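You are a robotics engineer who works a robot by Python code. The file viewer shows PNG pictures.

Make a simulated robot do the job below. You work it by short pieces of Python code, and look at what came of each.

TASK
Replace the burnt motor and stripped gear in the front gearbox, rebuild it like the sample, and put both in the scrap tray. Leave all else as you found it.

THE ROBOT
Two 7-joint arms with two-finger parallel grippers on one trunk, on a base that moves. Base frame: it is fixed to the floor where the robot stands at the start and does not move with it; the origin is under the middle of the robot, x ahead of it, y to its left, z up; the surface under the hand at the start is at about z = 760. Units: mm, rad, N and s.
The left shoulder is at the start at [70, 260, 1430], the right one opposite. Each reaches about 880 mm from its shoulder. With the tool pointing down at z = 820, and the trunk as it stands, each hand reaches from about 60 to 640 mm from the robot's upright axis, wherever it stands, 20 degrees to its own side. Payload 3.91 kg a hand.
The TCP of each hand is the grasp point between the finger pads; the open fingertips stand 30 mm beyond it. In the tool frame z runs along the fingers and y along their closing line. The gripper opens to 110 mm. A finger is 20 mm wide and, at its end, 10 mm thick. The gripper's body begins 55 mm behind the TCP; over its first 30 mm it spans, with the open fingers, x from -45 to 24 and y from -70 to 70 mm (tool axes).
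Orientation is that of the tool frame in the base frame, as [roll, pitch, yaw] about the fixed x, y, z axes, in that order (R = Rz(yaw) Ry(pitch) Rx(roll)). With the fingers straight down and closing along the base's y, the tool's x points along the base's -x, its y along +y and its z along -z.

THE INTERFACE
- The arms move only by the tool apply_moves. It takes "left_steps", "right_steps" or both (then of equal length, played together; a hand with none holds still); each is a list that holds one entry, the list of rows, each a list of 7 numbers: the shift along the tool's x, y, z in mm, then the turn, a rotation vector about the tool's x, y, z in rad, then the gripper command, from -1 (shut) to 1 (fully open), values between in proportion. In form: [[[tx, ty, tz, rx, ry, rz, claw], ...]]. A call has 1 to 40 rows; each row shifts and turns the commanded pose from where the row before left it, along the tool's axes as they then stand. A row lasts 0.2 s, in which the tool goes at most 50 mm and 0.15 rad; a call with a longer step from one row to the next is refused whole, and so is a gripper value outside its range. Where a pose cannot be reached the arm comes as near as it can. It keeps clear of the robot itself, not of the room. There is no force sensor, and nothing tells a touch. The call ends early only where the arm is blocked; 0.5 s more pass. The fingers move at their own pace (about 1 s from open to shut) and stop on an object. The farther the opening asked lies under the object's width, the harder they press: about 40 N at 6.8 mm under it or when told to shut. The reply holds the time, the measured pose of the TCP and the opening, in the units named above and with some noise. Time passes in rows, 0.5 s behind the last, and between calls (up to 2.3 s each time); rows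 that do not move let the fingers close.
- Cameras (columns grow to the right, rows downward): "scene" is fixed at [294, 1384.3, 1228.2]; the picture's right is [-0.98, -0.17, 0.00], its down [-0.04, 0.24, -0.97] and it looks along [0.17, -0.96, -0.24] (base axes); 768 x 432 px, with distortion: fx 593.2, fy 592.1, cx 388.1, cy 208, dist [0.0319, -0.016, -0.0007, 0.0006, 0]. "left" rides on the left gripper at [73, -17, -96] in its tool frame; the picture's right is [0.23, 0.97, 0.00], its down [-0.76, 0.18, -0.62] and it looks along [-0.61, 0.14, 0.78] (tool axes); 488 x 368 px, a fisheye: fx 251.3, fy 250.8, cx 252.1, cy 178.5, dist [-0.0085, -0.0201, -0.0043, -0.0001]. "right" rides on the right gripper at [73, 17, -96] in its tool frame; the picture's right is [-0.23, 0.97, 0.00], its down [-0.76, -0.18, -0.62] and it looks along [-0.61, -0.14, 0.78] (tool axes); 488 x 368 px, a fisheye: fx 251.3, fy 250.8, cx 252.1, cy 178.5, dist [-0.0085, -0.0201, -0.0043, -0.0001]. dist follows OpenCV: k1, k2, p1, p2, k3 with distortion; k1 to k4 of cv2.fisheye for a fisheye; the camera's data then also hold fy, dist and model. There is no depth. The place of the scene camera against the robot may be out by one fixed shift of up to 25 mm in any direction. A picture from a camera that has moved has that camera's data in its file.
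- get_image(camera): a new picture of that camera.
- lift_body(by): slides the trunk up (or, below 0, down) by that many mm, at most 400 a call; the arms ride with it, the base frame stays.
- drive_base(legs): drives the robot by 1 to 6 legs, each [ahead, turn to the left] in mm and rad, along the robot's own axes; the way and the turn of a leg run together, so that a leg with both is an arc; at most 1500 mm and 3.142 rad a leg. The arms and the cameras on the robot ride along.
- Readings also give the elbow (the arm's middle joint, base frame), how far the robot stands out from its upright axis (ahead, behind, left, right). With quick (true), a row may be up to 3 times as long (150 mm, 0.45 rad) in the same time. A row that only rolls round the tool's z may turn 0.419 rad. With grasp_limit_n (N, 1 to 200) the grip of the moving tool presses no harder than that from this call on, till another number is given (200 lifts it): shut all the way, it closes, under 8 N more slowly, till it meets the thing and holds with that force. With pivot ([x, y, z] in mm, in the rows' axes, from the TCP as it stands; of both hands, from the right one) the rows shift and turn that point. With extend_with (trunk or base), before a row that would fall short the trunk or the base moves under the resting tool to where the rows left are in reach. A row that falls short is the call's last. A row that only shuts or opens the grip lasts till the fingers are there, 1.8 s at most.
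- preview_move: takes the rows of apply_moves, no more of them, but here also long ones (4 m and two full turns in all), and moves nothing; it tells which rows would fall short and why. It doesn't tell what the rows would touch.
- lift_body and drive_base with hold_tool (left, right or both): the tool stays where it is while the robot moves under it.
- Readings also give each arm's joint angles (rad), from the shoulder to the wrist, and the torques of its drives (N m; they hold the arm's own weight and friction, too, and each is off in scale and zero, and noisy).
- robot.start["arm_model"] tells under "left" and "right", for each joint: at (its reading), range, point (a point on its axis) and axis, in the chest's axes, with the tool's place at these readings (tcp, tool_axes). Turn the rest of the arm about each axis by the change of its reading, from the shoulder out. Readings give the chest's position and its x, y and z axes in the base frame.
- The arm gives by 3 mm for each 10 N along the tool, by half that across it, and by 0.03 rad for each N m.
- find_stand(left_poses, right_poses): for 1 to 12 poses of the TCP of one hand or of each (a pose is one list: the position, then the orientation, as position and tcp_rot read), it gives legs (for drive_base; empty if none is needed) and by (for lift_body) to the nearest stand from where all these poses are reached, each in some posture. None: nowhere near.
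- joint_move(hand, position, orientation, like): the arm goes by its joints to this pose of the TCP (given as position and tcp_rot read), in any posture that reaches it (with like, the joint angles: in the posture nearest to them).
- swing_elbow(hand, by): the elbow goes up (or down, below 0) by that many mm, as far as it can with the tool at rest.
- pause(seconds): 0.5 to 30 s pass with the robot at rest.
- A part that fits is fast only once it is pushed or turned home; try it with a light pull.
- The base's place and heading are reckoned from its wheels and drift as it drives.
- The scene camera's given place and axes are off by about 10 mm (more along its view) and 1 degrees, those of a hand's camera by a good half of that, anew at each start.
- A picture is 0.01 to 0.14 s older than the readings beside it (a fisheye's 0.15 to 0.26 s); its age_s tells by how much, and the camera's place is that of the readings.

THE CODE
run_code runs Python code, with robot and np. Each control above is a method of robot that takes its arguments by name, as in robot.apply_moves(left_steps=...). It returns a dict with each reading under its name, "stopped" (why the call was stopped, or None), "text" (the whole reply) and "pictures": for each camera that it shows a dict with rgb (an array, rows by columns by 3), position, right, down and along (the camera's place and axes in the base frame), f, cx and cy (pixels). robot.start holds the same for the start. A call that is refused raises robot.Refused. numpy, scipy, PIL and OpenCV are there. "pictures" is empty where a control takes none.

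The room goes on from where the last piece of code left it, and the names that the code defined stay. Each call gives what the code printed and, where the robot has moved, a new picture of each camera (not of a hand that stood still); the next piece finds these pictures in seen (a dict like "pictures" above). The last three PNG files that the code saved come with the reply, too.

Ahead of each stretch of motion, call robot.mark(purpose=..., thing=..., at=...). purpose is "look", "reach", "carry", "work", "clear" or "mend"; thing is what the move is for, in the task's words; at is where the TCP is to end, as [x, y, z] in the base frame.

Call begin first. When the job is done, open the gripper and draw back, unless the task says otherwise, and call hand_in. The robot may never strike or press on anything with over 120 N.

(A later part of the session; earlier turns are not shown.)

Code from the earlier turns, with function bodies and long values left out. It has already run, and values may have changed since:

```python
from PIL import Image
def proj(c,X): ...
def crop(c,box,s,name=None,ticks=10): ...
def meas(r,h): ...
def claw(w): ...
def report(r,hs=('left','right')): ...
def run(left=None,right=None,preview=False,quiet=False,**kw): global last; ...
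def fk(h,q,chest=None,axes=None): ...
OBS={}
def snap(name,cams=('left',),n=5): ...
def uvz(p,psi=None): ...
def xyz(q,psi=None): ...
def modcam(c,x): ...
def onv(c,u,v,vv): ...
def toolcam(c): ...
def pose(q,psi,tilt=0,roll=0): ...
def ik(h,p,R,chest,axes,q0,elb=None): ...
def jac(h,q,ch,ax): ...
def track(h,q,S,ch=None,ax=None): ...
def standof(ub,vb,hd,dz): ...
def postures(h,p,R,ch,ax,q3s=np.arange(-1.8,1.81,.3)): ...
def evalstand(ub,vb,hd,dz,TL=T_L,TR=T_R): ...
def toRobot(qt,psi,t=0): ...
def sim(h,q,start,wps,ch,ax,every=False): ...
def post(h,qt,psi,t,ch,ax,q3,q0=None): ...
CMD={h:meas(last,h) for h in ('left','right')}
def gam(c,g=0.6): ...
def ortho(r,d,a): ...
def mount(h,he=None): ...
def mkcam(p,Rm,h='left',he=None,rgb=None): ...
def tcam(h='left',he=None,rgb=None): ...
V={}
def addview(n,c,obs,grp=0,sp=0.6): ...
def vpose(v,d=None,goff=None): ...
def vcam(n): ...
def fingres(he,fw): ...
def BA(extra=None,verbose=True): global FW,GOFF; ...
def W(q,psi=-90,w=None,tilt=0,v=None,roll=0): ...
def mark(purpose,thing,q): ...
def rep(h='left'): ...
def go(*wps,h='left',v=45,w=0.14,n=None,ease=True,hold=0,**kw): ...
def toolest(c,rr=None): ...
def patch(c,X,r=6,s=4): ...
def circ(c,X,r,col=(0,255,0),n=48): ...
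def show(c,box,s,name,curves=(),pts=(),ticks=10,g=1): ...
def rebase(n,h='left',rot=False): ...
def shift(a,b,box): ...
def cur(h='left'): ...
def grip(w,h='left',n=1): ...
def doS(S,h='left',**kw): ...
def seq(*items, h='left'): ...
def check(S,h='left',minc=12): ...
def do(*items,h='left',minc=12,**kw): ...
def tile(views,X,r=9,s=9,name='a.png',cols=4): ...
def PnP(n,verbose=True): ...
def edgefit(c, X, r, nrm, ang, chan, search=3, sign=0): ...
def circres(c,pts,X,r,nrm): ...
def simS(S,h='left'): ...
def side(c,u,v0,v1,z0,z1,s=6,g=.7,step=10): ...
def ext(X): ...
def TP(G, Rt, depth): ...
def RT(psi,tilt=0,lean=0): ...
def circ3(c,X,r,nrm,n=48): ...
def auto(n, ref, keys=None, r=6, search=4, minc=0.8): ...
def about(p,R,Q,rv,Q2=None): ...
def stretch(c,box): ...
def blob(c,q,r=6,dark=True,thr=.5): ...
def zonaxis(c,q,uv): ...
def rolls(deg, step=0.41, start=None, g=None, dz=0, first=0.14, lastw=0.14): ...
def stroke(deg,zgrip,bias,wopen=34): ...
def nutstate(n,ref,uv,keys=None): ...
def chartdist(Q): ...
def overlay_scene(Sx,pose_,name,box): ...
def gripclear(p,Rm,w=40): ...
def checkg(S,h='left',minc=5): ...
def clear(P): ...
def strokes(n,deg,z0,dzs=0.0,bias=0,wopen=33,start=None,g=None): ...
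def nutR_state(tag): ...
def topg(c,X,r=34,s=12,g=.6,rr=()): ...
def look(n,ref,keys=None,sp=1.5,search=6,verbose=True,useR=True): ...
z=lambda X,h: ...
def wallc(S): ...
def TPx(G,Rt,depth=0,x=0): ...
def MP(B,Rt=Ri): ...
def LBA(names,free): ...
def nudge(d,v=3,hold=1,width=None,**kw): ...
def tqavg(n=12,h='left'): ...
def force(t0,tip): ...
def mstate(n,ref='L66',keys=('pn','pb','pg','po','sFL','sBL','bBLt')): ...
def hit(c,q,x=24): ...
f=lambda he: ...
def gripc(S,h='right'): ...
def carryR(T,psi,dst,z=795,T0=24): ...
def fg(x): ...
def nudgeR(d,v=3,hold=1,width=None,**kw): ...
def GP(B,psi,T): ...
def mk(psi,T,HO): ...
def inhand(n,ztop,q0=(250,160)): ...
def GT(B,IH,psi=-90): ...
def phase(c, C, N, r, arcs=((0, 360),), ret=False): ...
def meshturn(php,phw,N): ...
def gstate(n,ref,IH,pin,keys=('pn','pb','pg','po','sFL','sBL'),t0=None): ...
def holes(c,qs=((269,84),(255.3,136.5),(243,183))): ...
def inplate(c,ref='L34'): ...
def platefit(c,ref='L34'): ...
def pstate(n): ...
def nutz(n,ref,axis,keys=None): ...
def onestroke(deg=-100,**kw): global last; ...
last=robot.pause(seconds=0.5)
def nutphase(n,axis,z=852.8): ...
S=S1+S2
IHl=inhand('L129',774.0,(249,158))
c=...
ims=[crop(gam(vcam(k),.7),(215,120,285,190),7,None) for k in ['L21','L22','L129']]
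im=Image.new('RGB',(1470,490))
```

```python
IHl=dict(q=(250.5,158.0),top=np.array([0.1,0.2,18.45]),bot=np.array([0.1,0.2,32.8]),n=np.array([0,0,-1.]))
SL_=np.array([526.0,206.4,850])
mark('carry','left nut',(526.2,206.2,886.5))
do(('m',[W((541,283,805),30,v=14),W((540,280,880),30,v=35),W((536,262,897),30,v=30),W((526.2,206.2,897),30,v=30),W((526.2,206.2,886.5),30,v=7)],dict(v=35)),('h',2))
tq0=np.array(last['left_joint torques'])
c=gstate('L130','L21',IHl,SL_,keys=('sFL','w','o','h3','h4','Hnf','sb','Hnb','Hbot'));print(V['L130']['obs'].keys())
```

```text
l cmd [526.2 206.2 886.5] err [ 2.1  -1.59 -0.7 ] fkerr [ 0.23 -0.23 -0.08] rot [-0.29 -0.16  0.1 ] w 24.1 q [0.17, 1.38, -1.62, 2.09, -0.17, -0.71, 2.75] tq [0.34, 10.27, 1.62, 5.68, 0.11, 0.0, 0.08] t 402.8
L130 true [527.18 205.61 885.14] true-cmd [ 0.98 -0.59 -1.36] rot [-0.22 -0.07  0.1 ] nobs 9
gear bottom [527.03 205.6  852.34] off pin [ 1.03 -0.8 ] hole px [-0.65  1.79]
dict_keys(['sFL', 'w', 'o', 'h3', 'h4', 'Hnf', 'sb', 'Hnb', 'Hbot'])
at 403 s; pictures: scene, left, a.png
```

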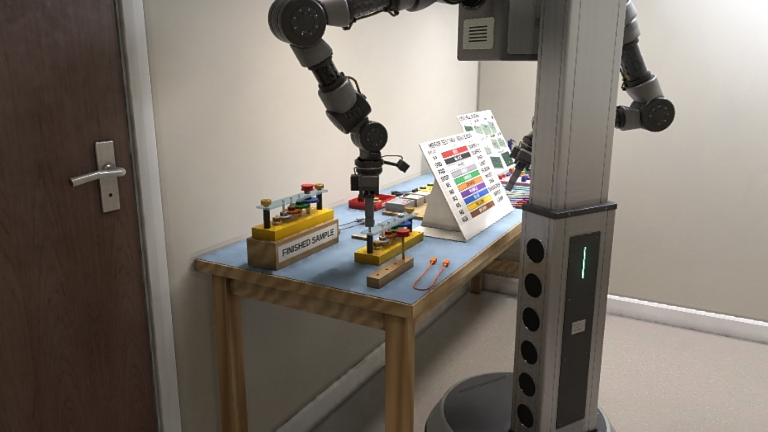

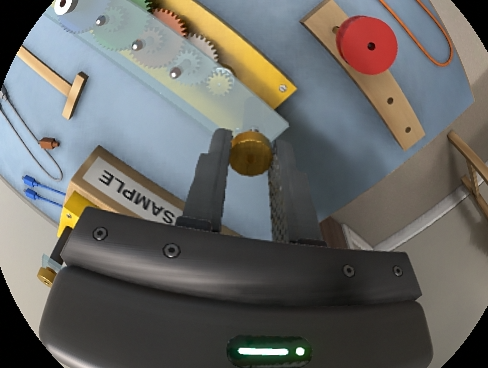

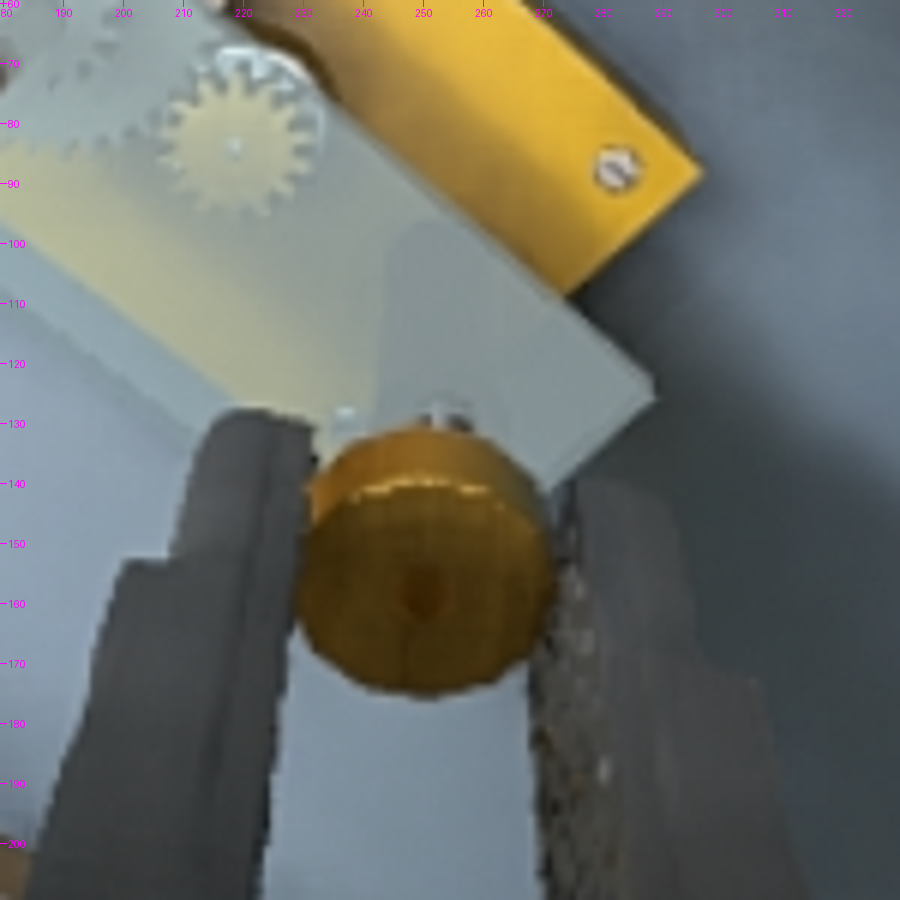

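```python
mark('carry','left nut',(525.0,207.2,885))
nudge((-1.2,1.0,-1.5),v=2)
c=gstate('L131','L130',IHl,SL_,keys=('sFL','w','o','h3','h4','Hnf','sb','Hnb','Hbot'),t0=tq0)
```

```text
l cmd [525.  207.2 885. ] err [-0.   -1.44 -0.5 ] fkerr [-1.74  1.61  0.03] rot [-0.17 -0.13  0.08] w 24.1 q [0.16, 1.37, -1.62, 2.09, -0.15, -0.71, 2.74] tq [0.26, 9.73, 1.23, 6.0, 0.23, 0.01, 0.06] t 403.8
L131 true [524.49 207.4  883.62] true-cmd [-0.51  0.2  -1.38] rot [-0.18 -0.06  0.1 ] nobs 9
gear bottom [524.33 207.42 850.82] off pin [-1.67  1.02] hole px [-0.92  1.98]
force [-0.1   0.4   0.49] res [-0.23 -0.27 -0.53  0.28  0.04 -0.05 -0.02]
at 404 s; pictures: scene, a.png
```

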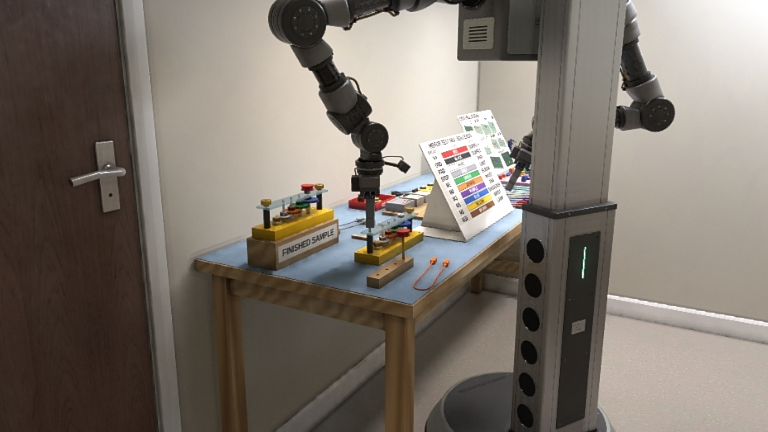

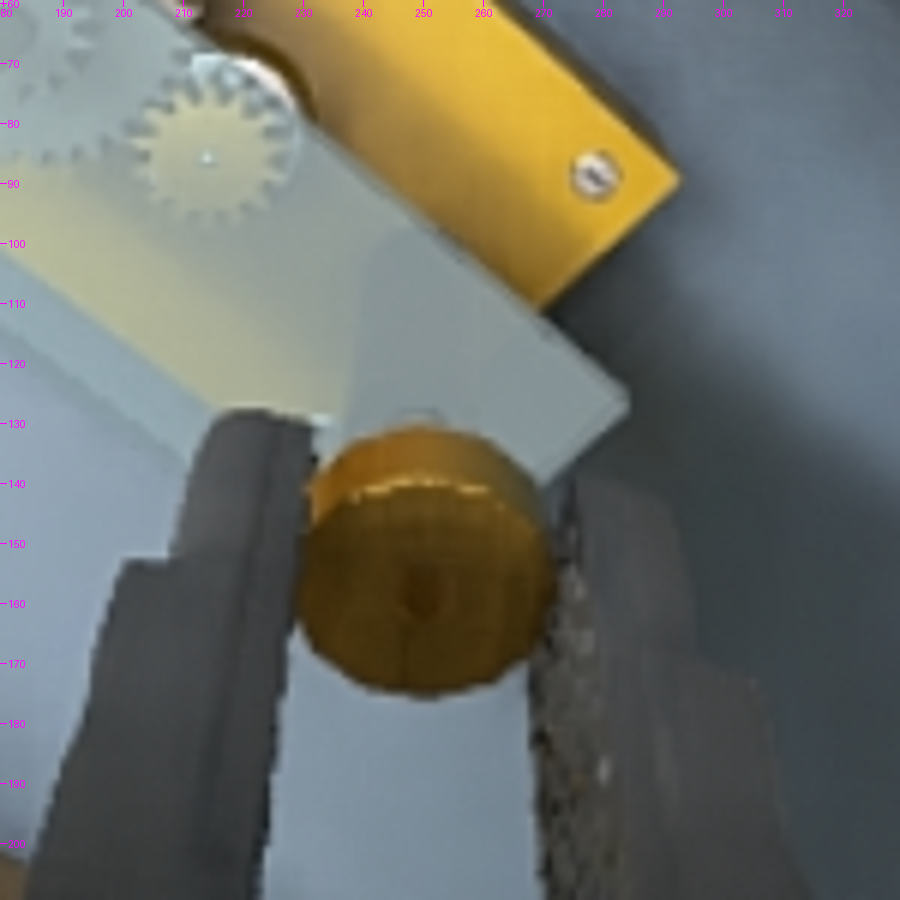

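```python
mark('carry','left nut',(525.6,206.8,884.7))
nudge((0.6,-0.4,-0.3),v=2)
c=gstate('L132','L130',IHl,SL_,keys=('sFL','w','o','h3','h4','Hnf','sb','Hnb','Hbot'),t0=tq0)
```

```text
l cmd [525.6 206.8 884.7] err [ 0.76 -0.4  -1.3 ] fkerr [-2.05  2.    0.  ] rot [-0.26 -0.07  0.18] w 24.1 q [0.16, 1.37, -1.62, 2.09, -0.15, -0.7, 2.74] tq [1.02, 9.73, 0.73, 5.58, 0.09, -0.01, 0.02] t 404.5
L132 true [524.88 208.35 883.79] true-cmd [-0.72  1.55 -0.91] rot [-0.19 -0.05  0.11] nobs 9
gear bottom [524.72 208.36 850.99] off pin [-1.28  1.96] hole px [-0.75  1.95]
force [0.09 0.02 1.56] res [ 0.77 -0.22 -0.81  0.14 -0.   -0.03 -0.06]
at 405 s; pictures: scene, a.png
```

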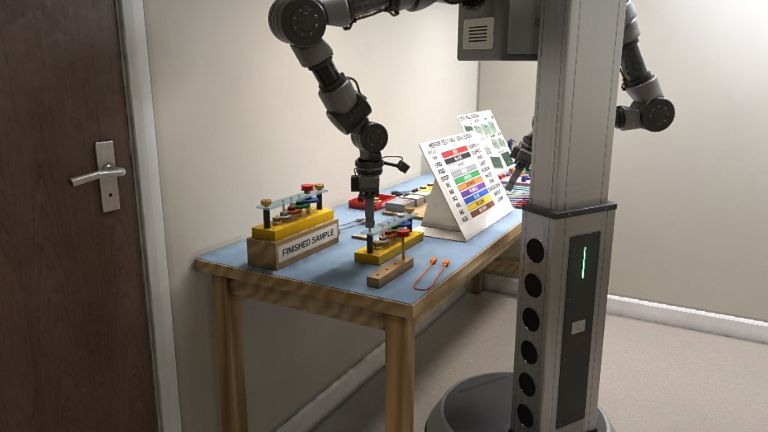

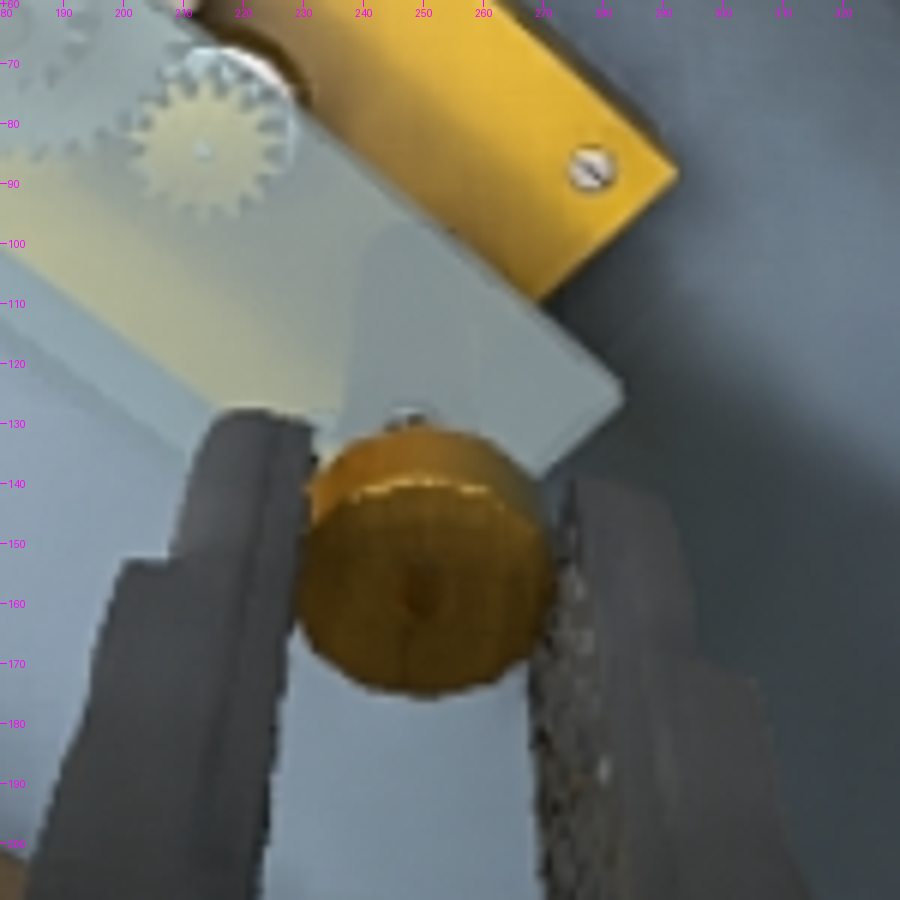

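```python
mark('carry','left nut',(526.2,205.9,884.5))
nudge((0.6,-0.9,-0.2),v=2)
c=gstate('L133','L130',IHl,SL_,keys=('sFL','w','o','h3','h4','Hnf','sb','Hnb','Hbot'),t0=tq0)
```

```text
l cmd [526.2 205.9 884.5] err [-0.07 -0.73 -0.5 ] fkerr [-2.47  2.52 -0.1 ] rot [-0.13 -0.11  0.13] w 24.1 q [0.16, 1.37, -1.62, 2.09, -0.15, -0.71, 2.74] tq [-0.02, 9.48, 1.4, 5.58, 0.15, 0.02, 0.08] t 405.2
L133 true [525.14 206.84 883.51] true-cmd [-1.06  0.94 -0.99] rot [-0.2  -0.07  0.1 ] nobs 9
gear bottom [524.99 206.85 850.71] off pin [-1.01  0.45] hole px [-0.7   2.25]
force [0.11 0.23 2.38] res [-0.3  -0.21 -0.18  0.2   0.03 -0.04 -0.  ]
at 405 s; pictures: scene, a.png
```

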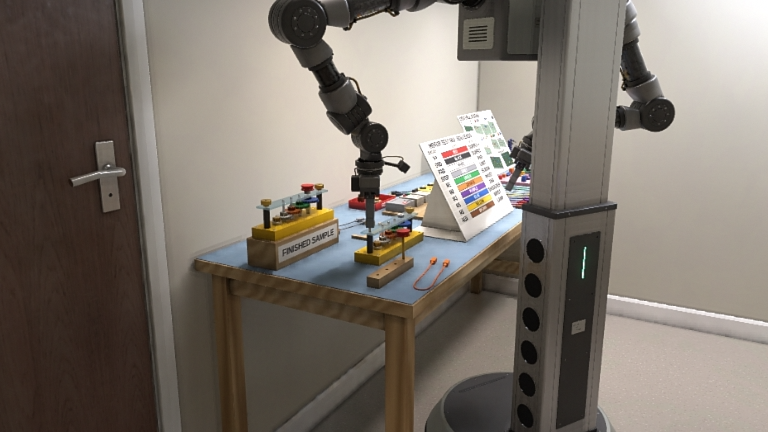

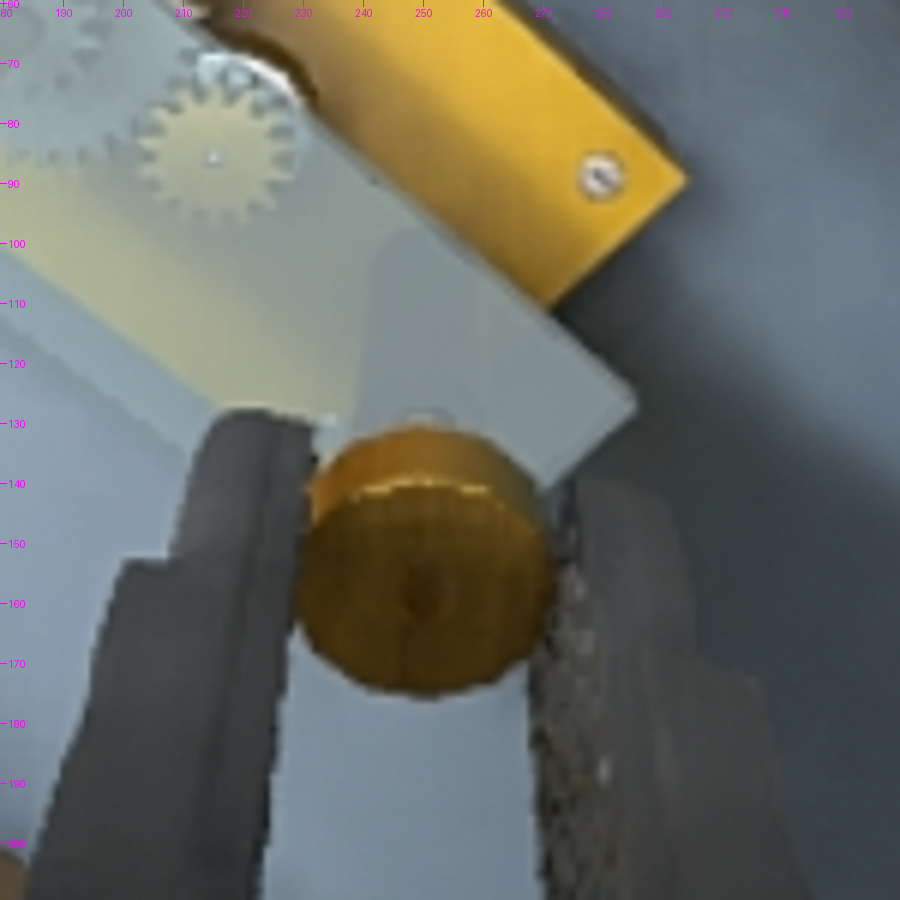

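```python
mark('carry','left nut',(526.7,205.7,879.5))
q=cur()
do(('m',[W(q+[0.5,-0.2,-0.7],30,v=1),W(q+[0.5,-0.2,-5],30,v=2.2)],dict(v=2)),('h',1))
c=gstate('L134','L130',IHl,SL_,keys=('sFL','w','o','h3','h4','Hnf','sb','Hnb','Hbot'),t0=tq0)
```

```text
l cmd [526.7 205.7 879.5] err [ 0.25 -0.16  0.9 ] fkerr [-1.9   1.78  0.24] rot [-0.18 -0.14  0.13] w 24.1 q [0.22, 1.36, -1.68, 2.07, -0.14, -0.7, 2.75] tq [1.37, 9.42, 1.5, 5.21, 0.04, 0.01, 0.12] t 406.4
L134 true [525.85 206.38 879.69] true-cmd [-0.85  0.68  0.19] rot [-0.18 -0.09  0.11] nobs 9
gear bottom [525.71 206.4  846.89] off pin [-0.29  0.  ] hole px [-0.79  2.03]
force [0.04 0.09 3.08] res [ 1.13 -0.24 -0.05  0.03 -0.07 -0.01  0.04]
at 406 s; pictures: scene, left, a.png
```

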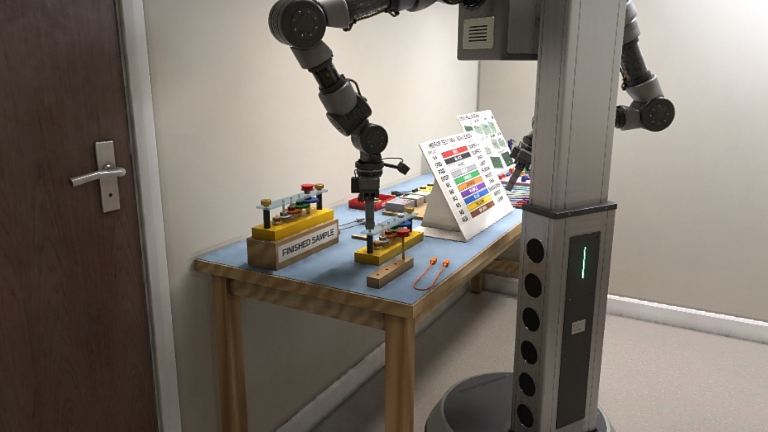

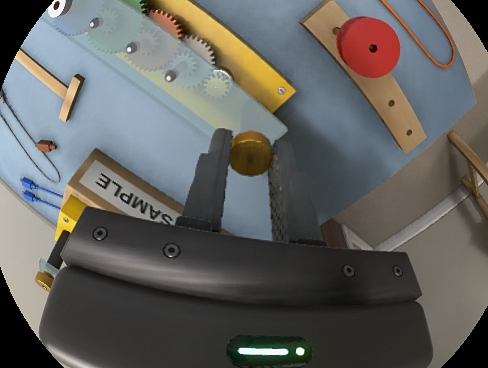

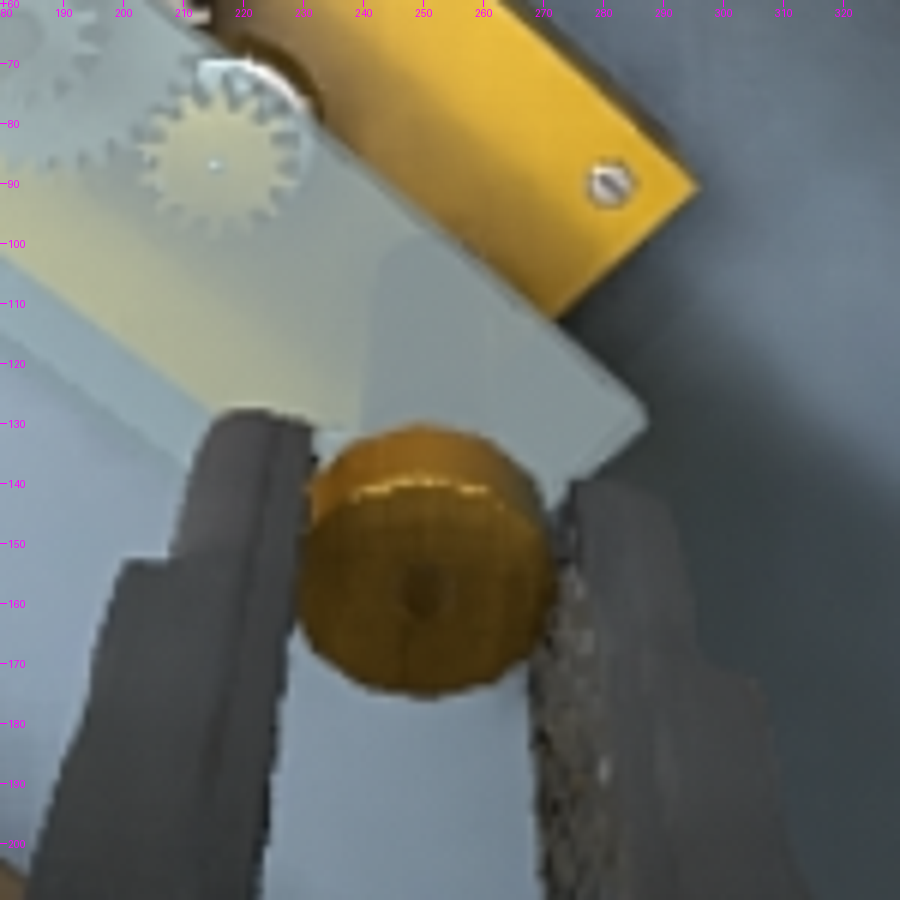

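```python
mark('carry','left nut',(526.7,205.7,873.8))
nudge((0,0,-5.7),v=2.5)
c=gstate('L135','L134',IHl,SL_,keys=('sFL','w','o','h3','h4','Hnf','sb','Hnb','Hbot'),t0=tq0)
```

```text
l cmd [526.7 205.7 873.8] err [ 0.6  -0.57  0.8 ] fkerr [-1.04  2.29  1.52] rot [-0.11 -0.07  0.14] w 24.1 q [0.22, 1.35, -1.68, 2.06, -0.14, -0.7, 2.75] tq [1.36, 8.84, 1.91, 5.71, 0.52, 0.06, 0.08] t 407.5
L135 true [526.16 206.8  875.51] true-cmd [-0.54  1.1   1.71] rot [-0.14 -0.03  0.11] nobs 9
gear bottom [525.99 206.84 842.71] off pin [-0.01  0.44] hole px [-0.02  0.43]
force [-0.97  1.39  3.16] res [ 0.22 -0.39 -0.47  0.3   0.01 -0.05 -0.  ]
at 408 s; pictures: scene, left, a.png
```

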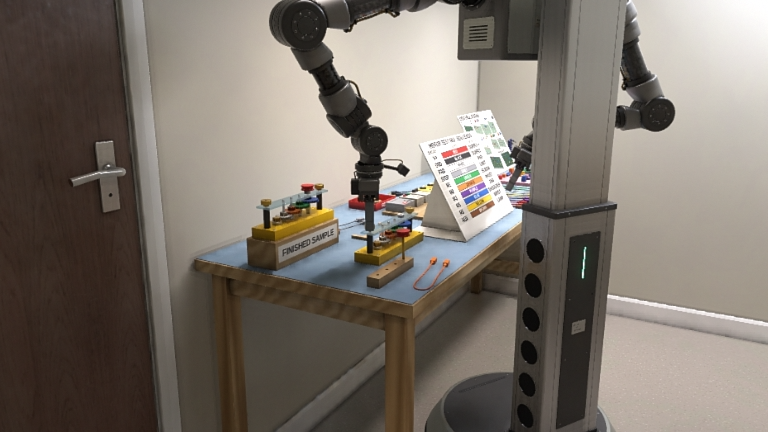

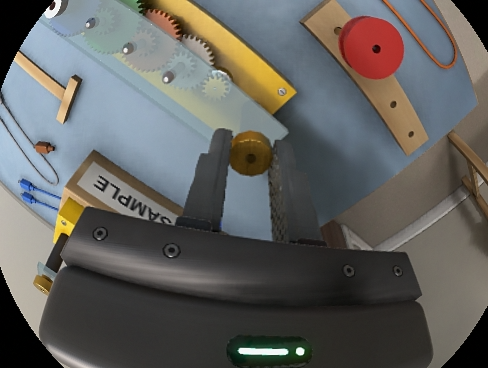

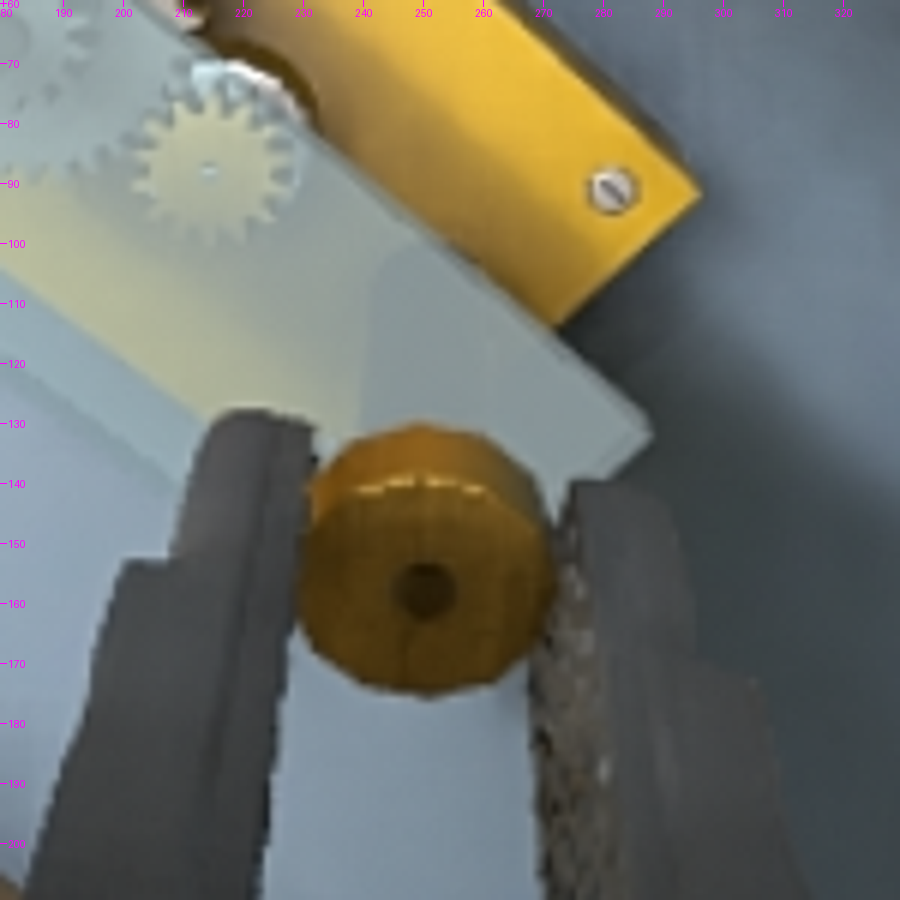

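```python
mark('work','left nut',(526.7,205.7,873.0))
S=rolls(-315,.418,dz=-0.8);S+=[S[-1]];print(len(S));check(S);doS(S)
last=robot.pause(seconds=0.5)
c=look('L136','L18',('sFL','sBL','w','h2','h3','h4'))
q=blob(c,proj(c,np.r_[SL_[:2],856]),9);q=blob(c,q,8);print(q,zonaxis(c,q,SL_[:2]))
show(c,(180,90,330,220),6,'a.png')
```

```text
16
l cmd [526.7 205.7 873. ] err [1.   1.13 2.1 ] fkerr [-1.17  2.17  1.67] rot [-0.01 -0.32  0.56] w 24.1 q [0.47, 1.33, -2.0, 2.06, -0.07, -0.7, -2.71] tq [2.01, 6.42, 0.59, 5.52, 0.03, 0.6, 0.06] t 410.9
L136 pose [526.   206.71 874.68] d [-0.43 -0.37  0.13 -0.15  0.06  0.23] res {'sFL': [0.2, -0.1], 'sBL': [-0.5, -0.1], 'w': [-0.0, 0.1], 'h2': [-0.2, 0.1], 'h3': [0.2, -0.0], 'h4': [0.1, -0.1]}
L136 true [526.   206.71 874.68] true-cmd [-0.7   1.01  1.68] rot [-0.05 -0.16  0.42] nobs 6
(249.9309130654344, 158.3304786347254) (np.float64(856.3414704336951), array([ 0.09, -0.  ]))
at 411 s; pictures: scene, left, a.png
```

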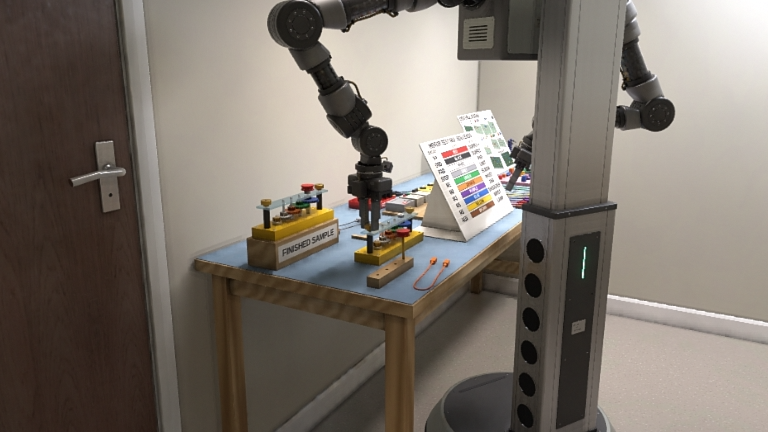

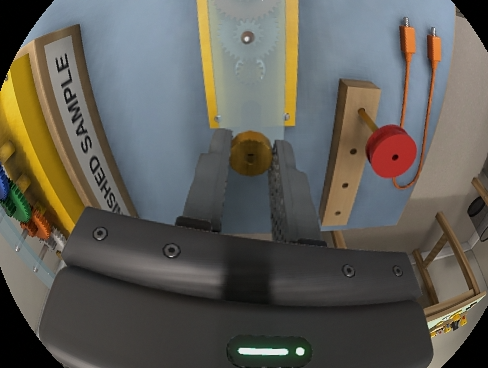

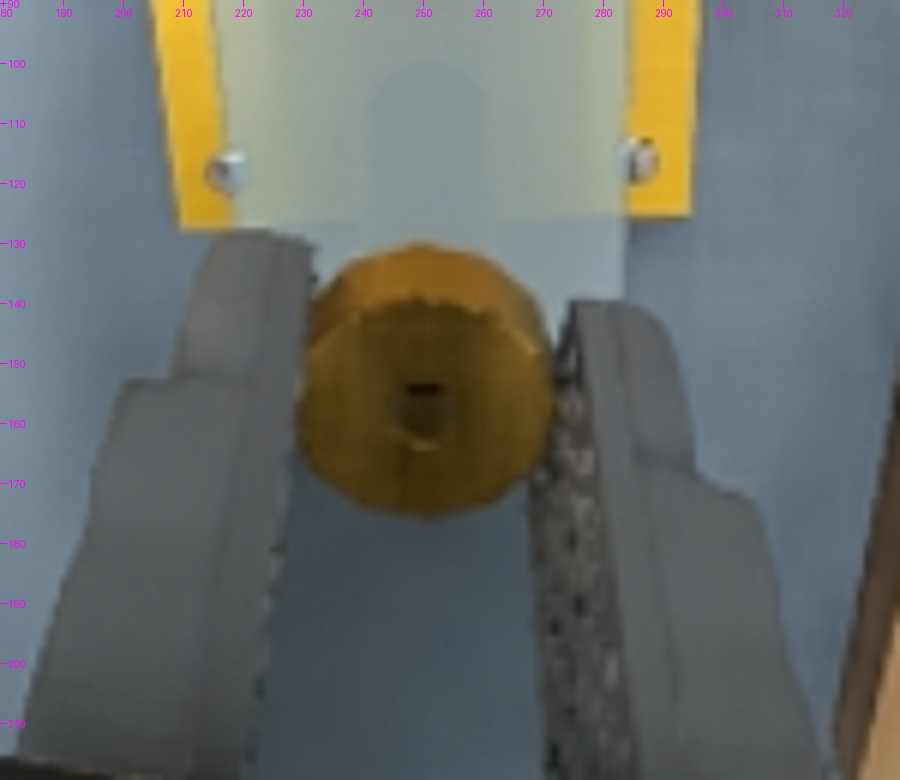

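```python
mark('work','left nut',(526.7,205.7,871.0))
CMDxy=cur()[:2]
for i,z0 in enumerate([873.0,872.4,871.9]):
    S=strokes(1,-315,z0,bias=-1.0,wopen=34);S+=[S[-1]];check(S);doS(S)
    if last['left_joint torques'][6]<-0.2: print('torque');break
last=robot.pause(seconds=0.5)
c=look('L137','L136',('sFL','sBL','w','h2','h3','h4'))
q=blob(c,proj(c,np.r_[SL_[:2],854]),9);q=blob(c,q,8);print(q,zonaxis(c,q,SL_[:2]))
show(c,(180,90,330,220),6,'a.png',curves=[circ(c,(526,206.4,852.8),12.6)])
```

```text
l cmd [526.7 205.7 872. ] err [ 1.28  1.22 -0.6 ] fkerr [-2.98  2.88  1.05] rot [-0.06 -0.13 -0.07] w 24.7 q [0.47, 1.33, -2.0, 2.05, -0.06, -0.7, -2.73] tq [0.8, 7.47, 0.49, 6.32, -0.29, 0.22, 0.0] t 419.0
l cmd [526.7 205.7 871.4] err [1.12 0.75 0.6 ] fkerr [-2.09  1.6  -0.27] rot [-0.22  0.04  0.1 ] w 24.3 q [0.44, 1.33, -1.97, 2.04, -0.08, -0.69, -2.72] tq [1.33, 7.52, 0.5, 6.66, 0.16, 0.43, -0.02] t 426.7
l cmd [526.7 205.7 870.9] err [ 1.32 -0.55  0.2 ] fkerr [-0.62  0.99 -0.26] rot [-0.22 -0.08  0.02] w 24.7 q [0.48, 1.32, -2.01, 2.04, -0.07, -0.69, -2.72] tq [3.77, 8.56, 3.31, 4.41, 1.14, -0.16, 0.01] t 434.0
L137 pose [525.86 206.12 870.86] d [-0.92  0.34  0.18 -0.11  0.09  0.49] res {'sFL': [0.1, -0.0], 'sBL': [-0.3, -0.0], 'w': [-0.0, 0.1], 'h2': [-0.2, 0.1], 'h3': [0.1, -0.0], 'h4': [0.2, -0.1]}
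L137 true [525.86 206.12 870.86] true-cmd [-0.84  0.42 -0.04] rot [-0.2  0.  -0. ] nobs 6
(249.31690179502664, 160.27057144425535) (np.float64(853.5373450569987), array([ 0.26, -0.02]))
at 434 s; pictures: scene, left, a.png
```

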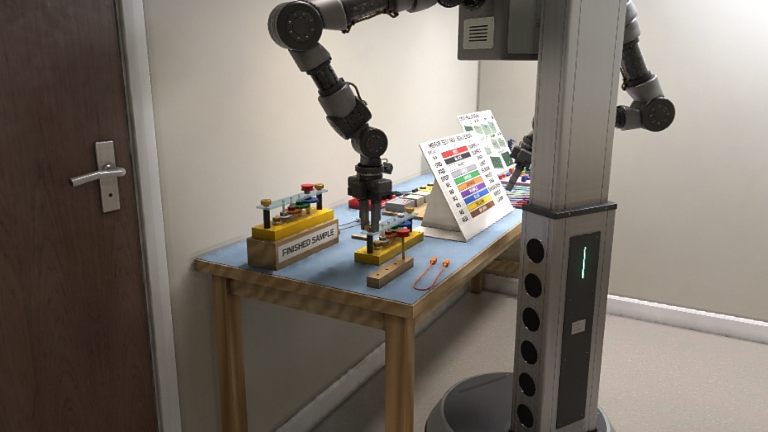

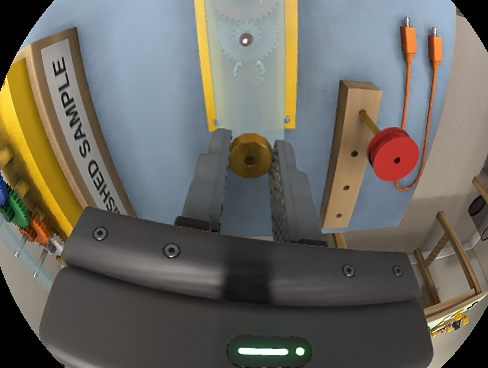

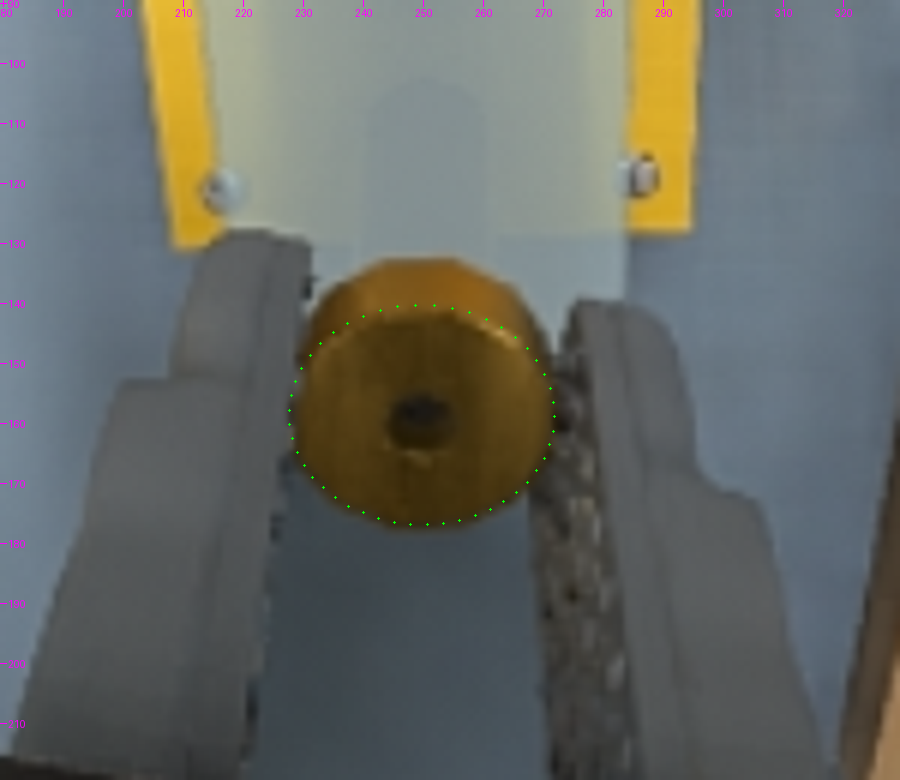

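```python
mark('work','left nut',(526.7,205.7,870.7))
p,R=CMD['left'];p=np.r_[p[:2],871.2]
S=[(CMD['left'][0],R,claw(34))]+rolls(300,.418,(p,R),claw(34),first=.25,lastw=.25);S+=[(*S[-1][:2],-1)]
S+=rolls(-170,.418,S[-1][:2],-1,dz=-0.5);S+=[S[-1]];check(S);doS(S)
tot=1260+170
while last['left_joint torques'][6]>-0.18 and tot<1260+295:
    S=rolls(-30,.3,first=.14,lastw=.14);S+=[S[-1]];doS(S);tot+=30;print(tot,last['left_joint torques'][6])
print('total',tot)
```

```text
l cmd [526.7 205.7 870.7] err [0.71 1.04 0.1 ] fkerr [-2.26  1.93 -0.2 ] rot [ 0.01 -0.33  0.17] w 24.4 q [0.36, 1.33, -1.87, 2.04, -0.09, -0.7, -0.47] tq [1.66, 9.0, 0.91, 6.26, -0.07, -0.09, 0.11] t 441.1
l cmd [526.7 205.7 870.7] err [ 0.09 -0.31  1.7 ] fkerr [-2.23  2.04  0.8 ] rot [-0.01 -0.31  0.2 ] w 24.5 q [0.37, 1.33, -1.88, 2.05, -0.09, -0.7, -0.99] tq [2.06, 9.19, 1.04, 5.52, 0.29, -0.08, -0.13] t 442.1
1460 -0.13
l cmd [526.7 205.7 870.7] err [ 0.54 -0.07  1.2 ] fkerr [-2.12  1.28  0.34] rot [ 0.18 -0.31  0.63] w 24.5 q [0.38, 1.33, -1.89, 2.05, -0.09, -0.7, -1.5] tq [1.94, 7.53, 0.78, 6.69, 0.41, 0.44, -0.03] t 443.1
1490 -0.03
l cmd [526.7 205.7 870.7] err [0.48 0.12 1.2 ] fkerr [-2.15  2.26  0.73] rot [ 0.18 -0.27  0.37] w 24.5 q [0.44, 1.32, -1.97, 2.05, -0.07, -0.7, -2.02] tq [1.67, 7.99, 0.24, 7.25, -0.05, 0.35, -0.11] t 444.0
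1520 -0.11
l cmd [526.7 205.7 870.7] err [ 0.47 -0.19  1.1 ] fkerr [-1.43  1.68  0.64] rot [-0.14 -0.45  0.19] w 24.5 q [0.45, 1.32, -1.98, 2.05, -0.06, -0.7, -2.55] tq [-0.23, 7.6, -1.12, 6.89, -0.76, 0.56, -0.18] t 444.9
1550 -0.18
total 1550
at 445 s; pictures: scene, left
```

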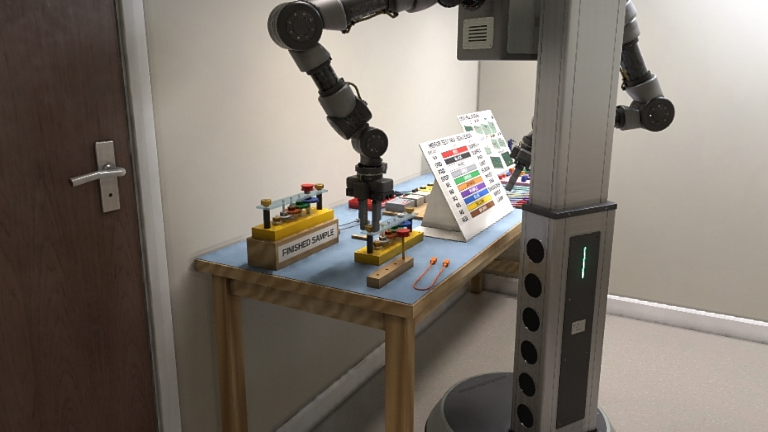

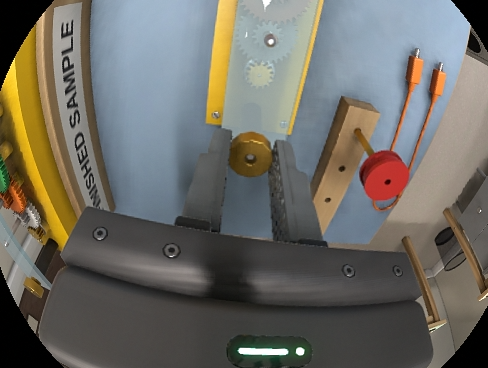

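```python
c=look('L138','L137',('sFL','sBL','w','h2','h3','h4'))
q=blob(c,proj(c,np.r_[SL_[:2],853]),9);q=blob(c,q,8);print(q,zonaxis(c,q,SL_[:2]))
c0=vcam('L18');q0=blob(c0,proj(c0,np.r_[SL_[:2],853]),9);q0=blob(c0,q0,8);print('start',q0,zonaxis(c0,q0,SL_[:2]))
ims=[topg(x,(526,206.4,852.8),20,12,.6,(12.6,)) for x in (c0,vcam('L137'),c)]
im=Image.new('RGB',(1440,480));[im.paste(x,(480*i,0)) for i,x in enumerate(ims)];im.save('a.png')
```

```text
L138 pose [526.13 206.34 871.12] d [ 0.28 -0.07 -0.26 -0.68  0.79  9.15] res {'w': [-0.8, 0.3], 'h2': [0.7, -0.3], 'h3': [1.2, -0.2]}
L138 true [526.13 206.34 871.12] true-cmd [-0.57  0.64  0.42] rot [-0.2  -0.22  0.62] nobs 3
(249.6340697346132, 160.44037619988706) (np.float64(854.2712986614424), array([0.38, 0.05]))
start (249.0244055068836, 155.00010429703798) (np.float64(852.4300185614238), array([-0.26,  0.02]))
at 445 s; pictures: a.png
```

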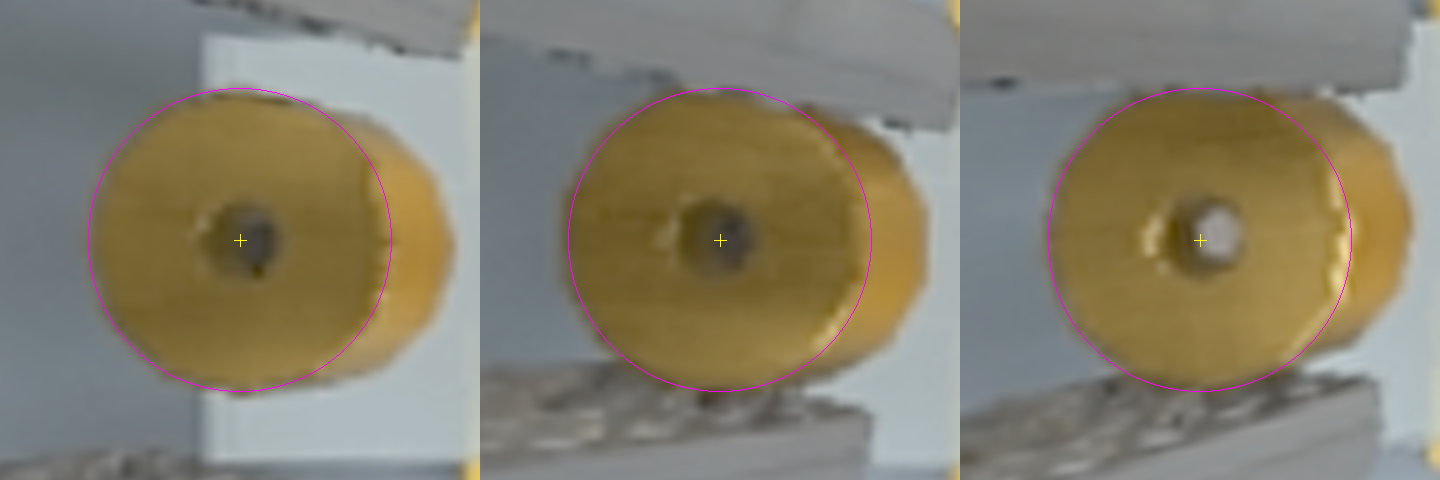

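```python
mark('work','left nut',(526.7,205.7,870.7))
S=rolls(-14,.3,first=.08,lastw=.08);S+=[S[-1]];check(S);doS(S)
c2=look('L139','L137',('sFL','sBL','w','h2','h3','h4'))
ims=[topg(x,(526,206.4,852.8),20,12,.6,(12.6,)) for x in (c0,c,c2)]
im=Image.new('RGB',(1440,480));[im.paste(x,(480*i,0)) for i,x in enumerate(ims)];im.save('a.png')
```

```text
l cmd [526.7 205.7 870.7] err [ 0.28 -0.25  1.1 ] fkerr [-2.51  1.95  0.47] rot [-0.02 -0.5   0.83] w 24.8 q [0.45, 1.32, -1.99, 2.05, -0.05, -0.7, -2.79] tq [-0.11, 7.93, -1.09, 6.12, -0.62, 0.24, -0.5] t 446.0
L139 pose [525.67 206.48 870.45] d [ 0.51 -0.31 -0.78 -0.64  0.3   4.95] res {'sFL': [0.1, 0.2], 'sBL': [0.7, 0.6], 'w': [-0.6, 0.1], 'h2': [0.1, -0.1], 'h3': [0.1, -0.3], 'h4': [0.4, -0.4]}
L139 true [525.67 206.48 870.45] true-cmd [-1.03  0.78 -0.25] rot [-0.04 -0.45  1.03] nobs 6
at 446 s; pictures: scene, left, a.png
```

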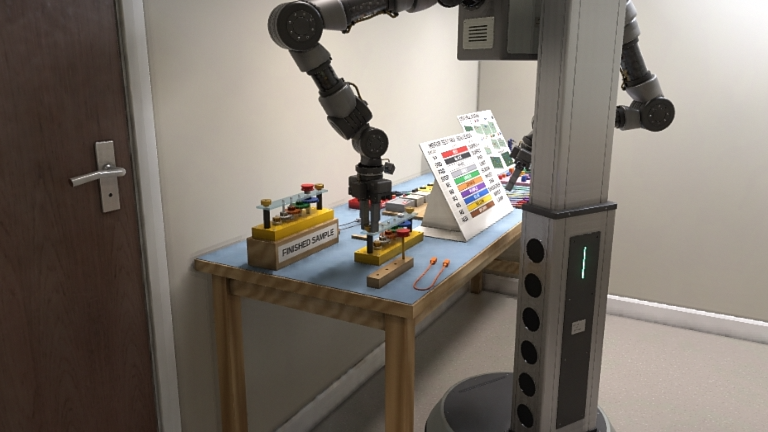

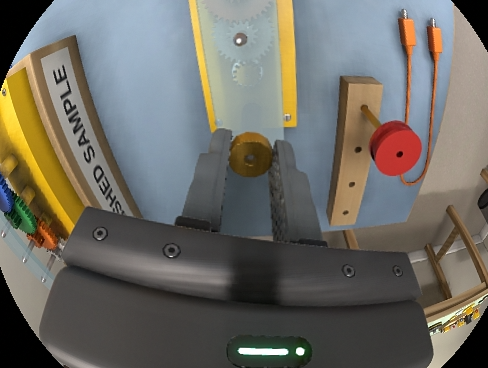

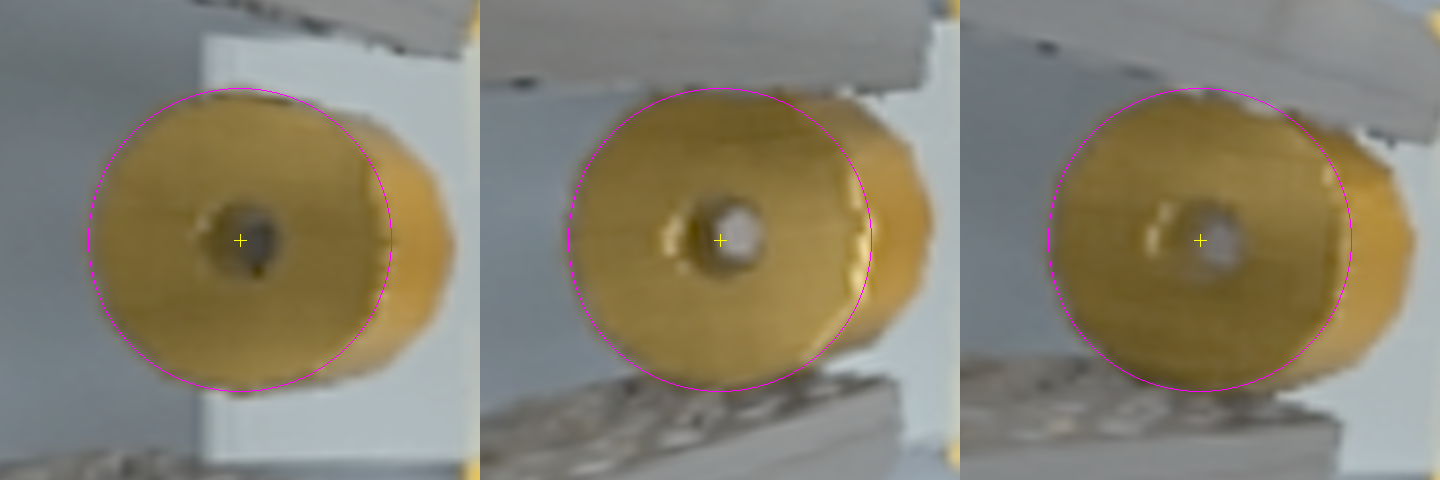

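```python
for k in ['RACK','RACKtrue','AX_R','AX_p','AXoff','tipT','axT']:
    print(k,globals().get(k))
for k in ['L10','L11','L12','L13','L14','L15','L16','L17']:
    if k in V:
        v=V[k];p,R=vpose(v);c=v['c'];print(k,'true',p,'cmd',uvz(c['cmd'][0]),np.round(c['q'],2),c['w'],list(v['obs'].keys()), np.round(R,3).tolist())
ims=[crop(V[k]['c'],(0,0,488,368),1.5,None,50) for k in ['L13','L14','L16','L17']]
im=Image.new('RGB',(1464,1104));[im.paste(x,(732*(i%2),552*(i//2))) for i,x in enumerate(ims)];im.save('a.png')
ims=[crop(gam(vcam(k),.8),b,6,None,10) for k,b in [('L135',(320,0,420,110)),('L137',(335,90,435,200))]]
im=Image.new('RGB',(1200,660));[im.paste(x,(600*i,0)) for i,x in enumerate(ims)];im.save('b.png')
```

```text
RACK (array([488.28,  63.5 , 871.5 ]), Rotation.from_matrix(array([[ 0.75, -0.3 , -0.59],
                            [-0.26, -0.95,  0.17],
                            [-0.61,  0.03, -0.79]])))
RACKtrue (array([487.47,  62.52, 871.54]), Rotation.from_matrix(array([[ 0.74, -0.31, -0.6 ],
                            [-0.26, -0.95,  0.17],
                            [-0.62,  0.03, -0.79]])))
AX_R Rotation.from_matrix(array([[ 0.75, -0.3 , -0.59],
                            [-0.26, -0.95,  0.17],
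                            [-0.61,  0.03, -0.79]]))
AX_p [539.41  40.56 879.37]
AXoff [ -12.96   -0.51 -102.57]
tipT [53.73 -2.38 89.84]
axT [-0.61  0.03 -0.79]
L10 true [540.01  31.03 886.71] cmd [539.94  30.68 887.04] [ 0.76  0.84 -1.64  1.73 -1.23  0.   -0.18] 50.3 ['sBR', 'nR', 'o', 'g', 'hole', 'cf', 'bBRt', 'bBRb', 'nL', 'w'] [[0.787, 0.002, -0.616], [0.096, -0.988, 0.119], [-0.609, -0.153, -0.778]]
L11 true [539.56  31.19 886.75] cmd [541.44  31.58 886.14] [ 0.76  0.84 -1.64  1.73 -1.23  0.   -0.18] 32.8 ['sBR', 'nR', 'o', 'g', 'cf', 'bBRt', 'bBRb', 'nL', 'w'] [[0.787, 0.001, -0.617], [0.093, -0.989, 0.118], [-0.61, -0.15, -0.778]]
L12 true [538.55  39.08 888.63] cmd [539.73  39.27 888.42] [ 0.71  0.93 -1.62  1.78 -1.11  0.01 -0.33] 32.8 ['sBR', 'nR', 'o', 'g', 'cf', 'bBRt', 'bBRb', 'nL', 'w'] [[0.79, -0.0, -0.614], [-0.001, -1.0, -0.001], [-0.614, 0.001, -0.79]]
L13 true [538.77  40.82 880.62] cmd [539.41  40.56 879.37] [ 0.7   0.93 -1.62  1.75 -1.08  0.02 -0.38] 32.8 ['sBR', 'nR', 'o', 'g', 'cf', 'bBRt', 'bBRb', 'w'] [[0.79, -0.003, -0.613], [-0.02, -1.0, -0.02], [-0.612, 0.028, -0.79]]
L14 true [539.73  41.   968.29] cmd [539.41  40.66 969.37] [ 0.8   1.06 -1.55  2.06 -1.2   0.04 -0.18] 32.8 ['g', 'nL', 'w', 'nR'] [[0.789, -0.002, -0.615], [-0.021, -0.999, -0.024], [-0.614, 0.032, -0.788]]
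L15 true [443.63 205.16 890.9 ] cmd [445.56 206.14 892.  ] [ 0.43  1.26 -1.74  1.91 -0.76 -0.08 -0.65] 32.8 ['h1', 'h2', 'h3', 'h4', 'w', 'o'] [[0.788, -0.001, -0.616], [-0.02, -1.0, -0.024], [-0.616, 0.031, -0.787]]
L16 true [444.82 208.14 871.75] cmd [445.86 208.94 871.5 ] [ 0.4   1.22 -1.74  1.83 -0.74 -0.05 -0.68] 32.8 ['h2', 'h3', 'h4', 'nL'] [[0.787, -0.003, -0.617], [-0.021, -1.0, -0.023], [-0.617, 0.031, -0.786]]
Traceback (most recent call last):
  File "code206", line 6, in <module>
    ims=[crop(V[k]['c'],(0,0,488,368),1.5,None,50) for k in ['L13','L14','L16','L17']]
              ~^^^
KeyError: 'L17'
at 446 s; pictures: none, as the robot has not moved
```

```python
ims=[crop(x,(0,0,488,368),1.5,None,50) for x in [V['L13']['c'],V['L14']['c'],V['L16']['c'],OBS.get('L17l',V['L15']['c'])]]
im=Image.new('RGB',(1464,1104));[im.paste(x,(732*(i%2),552*(i//2))) for i,x in enumerate(ims)];im.save('a.png')
ims=[crop(gam(vcam(k),.8),b,6,None,10) for k,b in [('L135',(320,0,420,110)),('L137',(335,90,435,200))]]
im=Image.new('RGB',(1200,660));[im.paste(x,(600*i,0)) for i,x in enumerate(ims)];im.save('b.png')
print('L17l' in OBS)
```

```text
False
at 446 s; pictures: a.png, b.png
```

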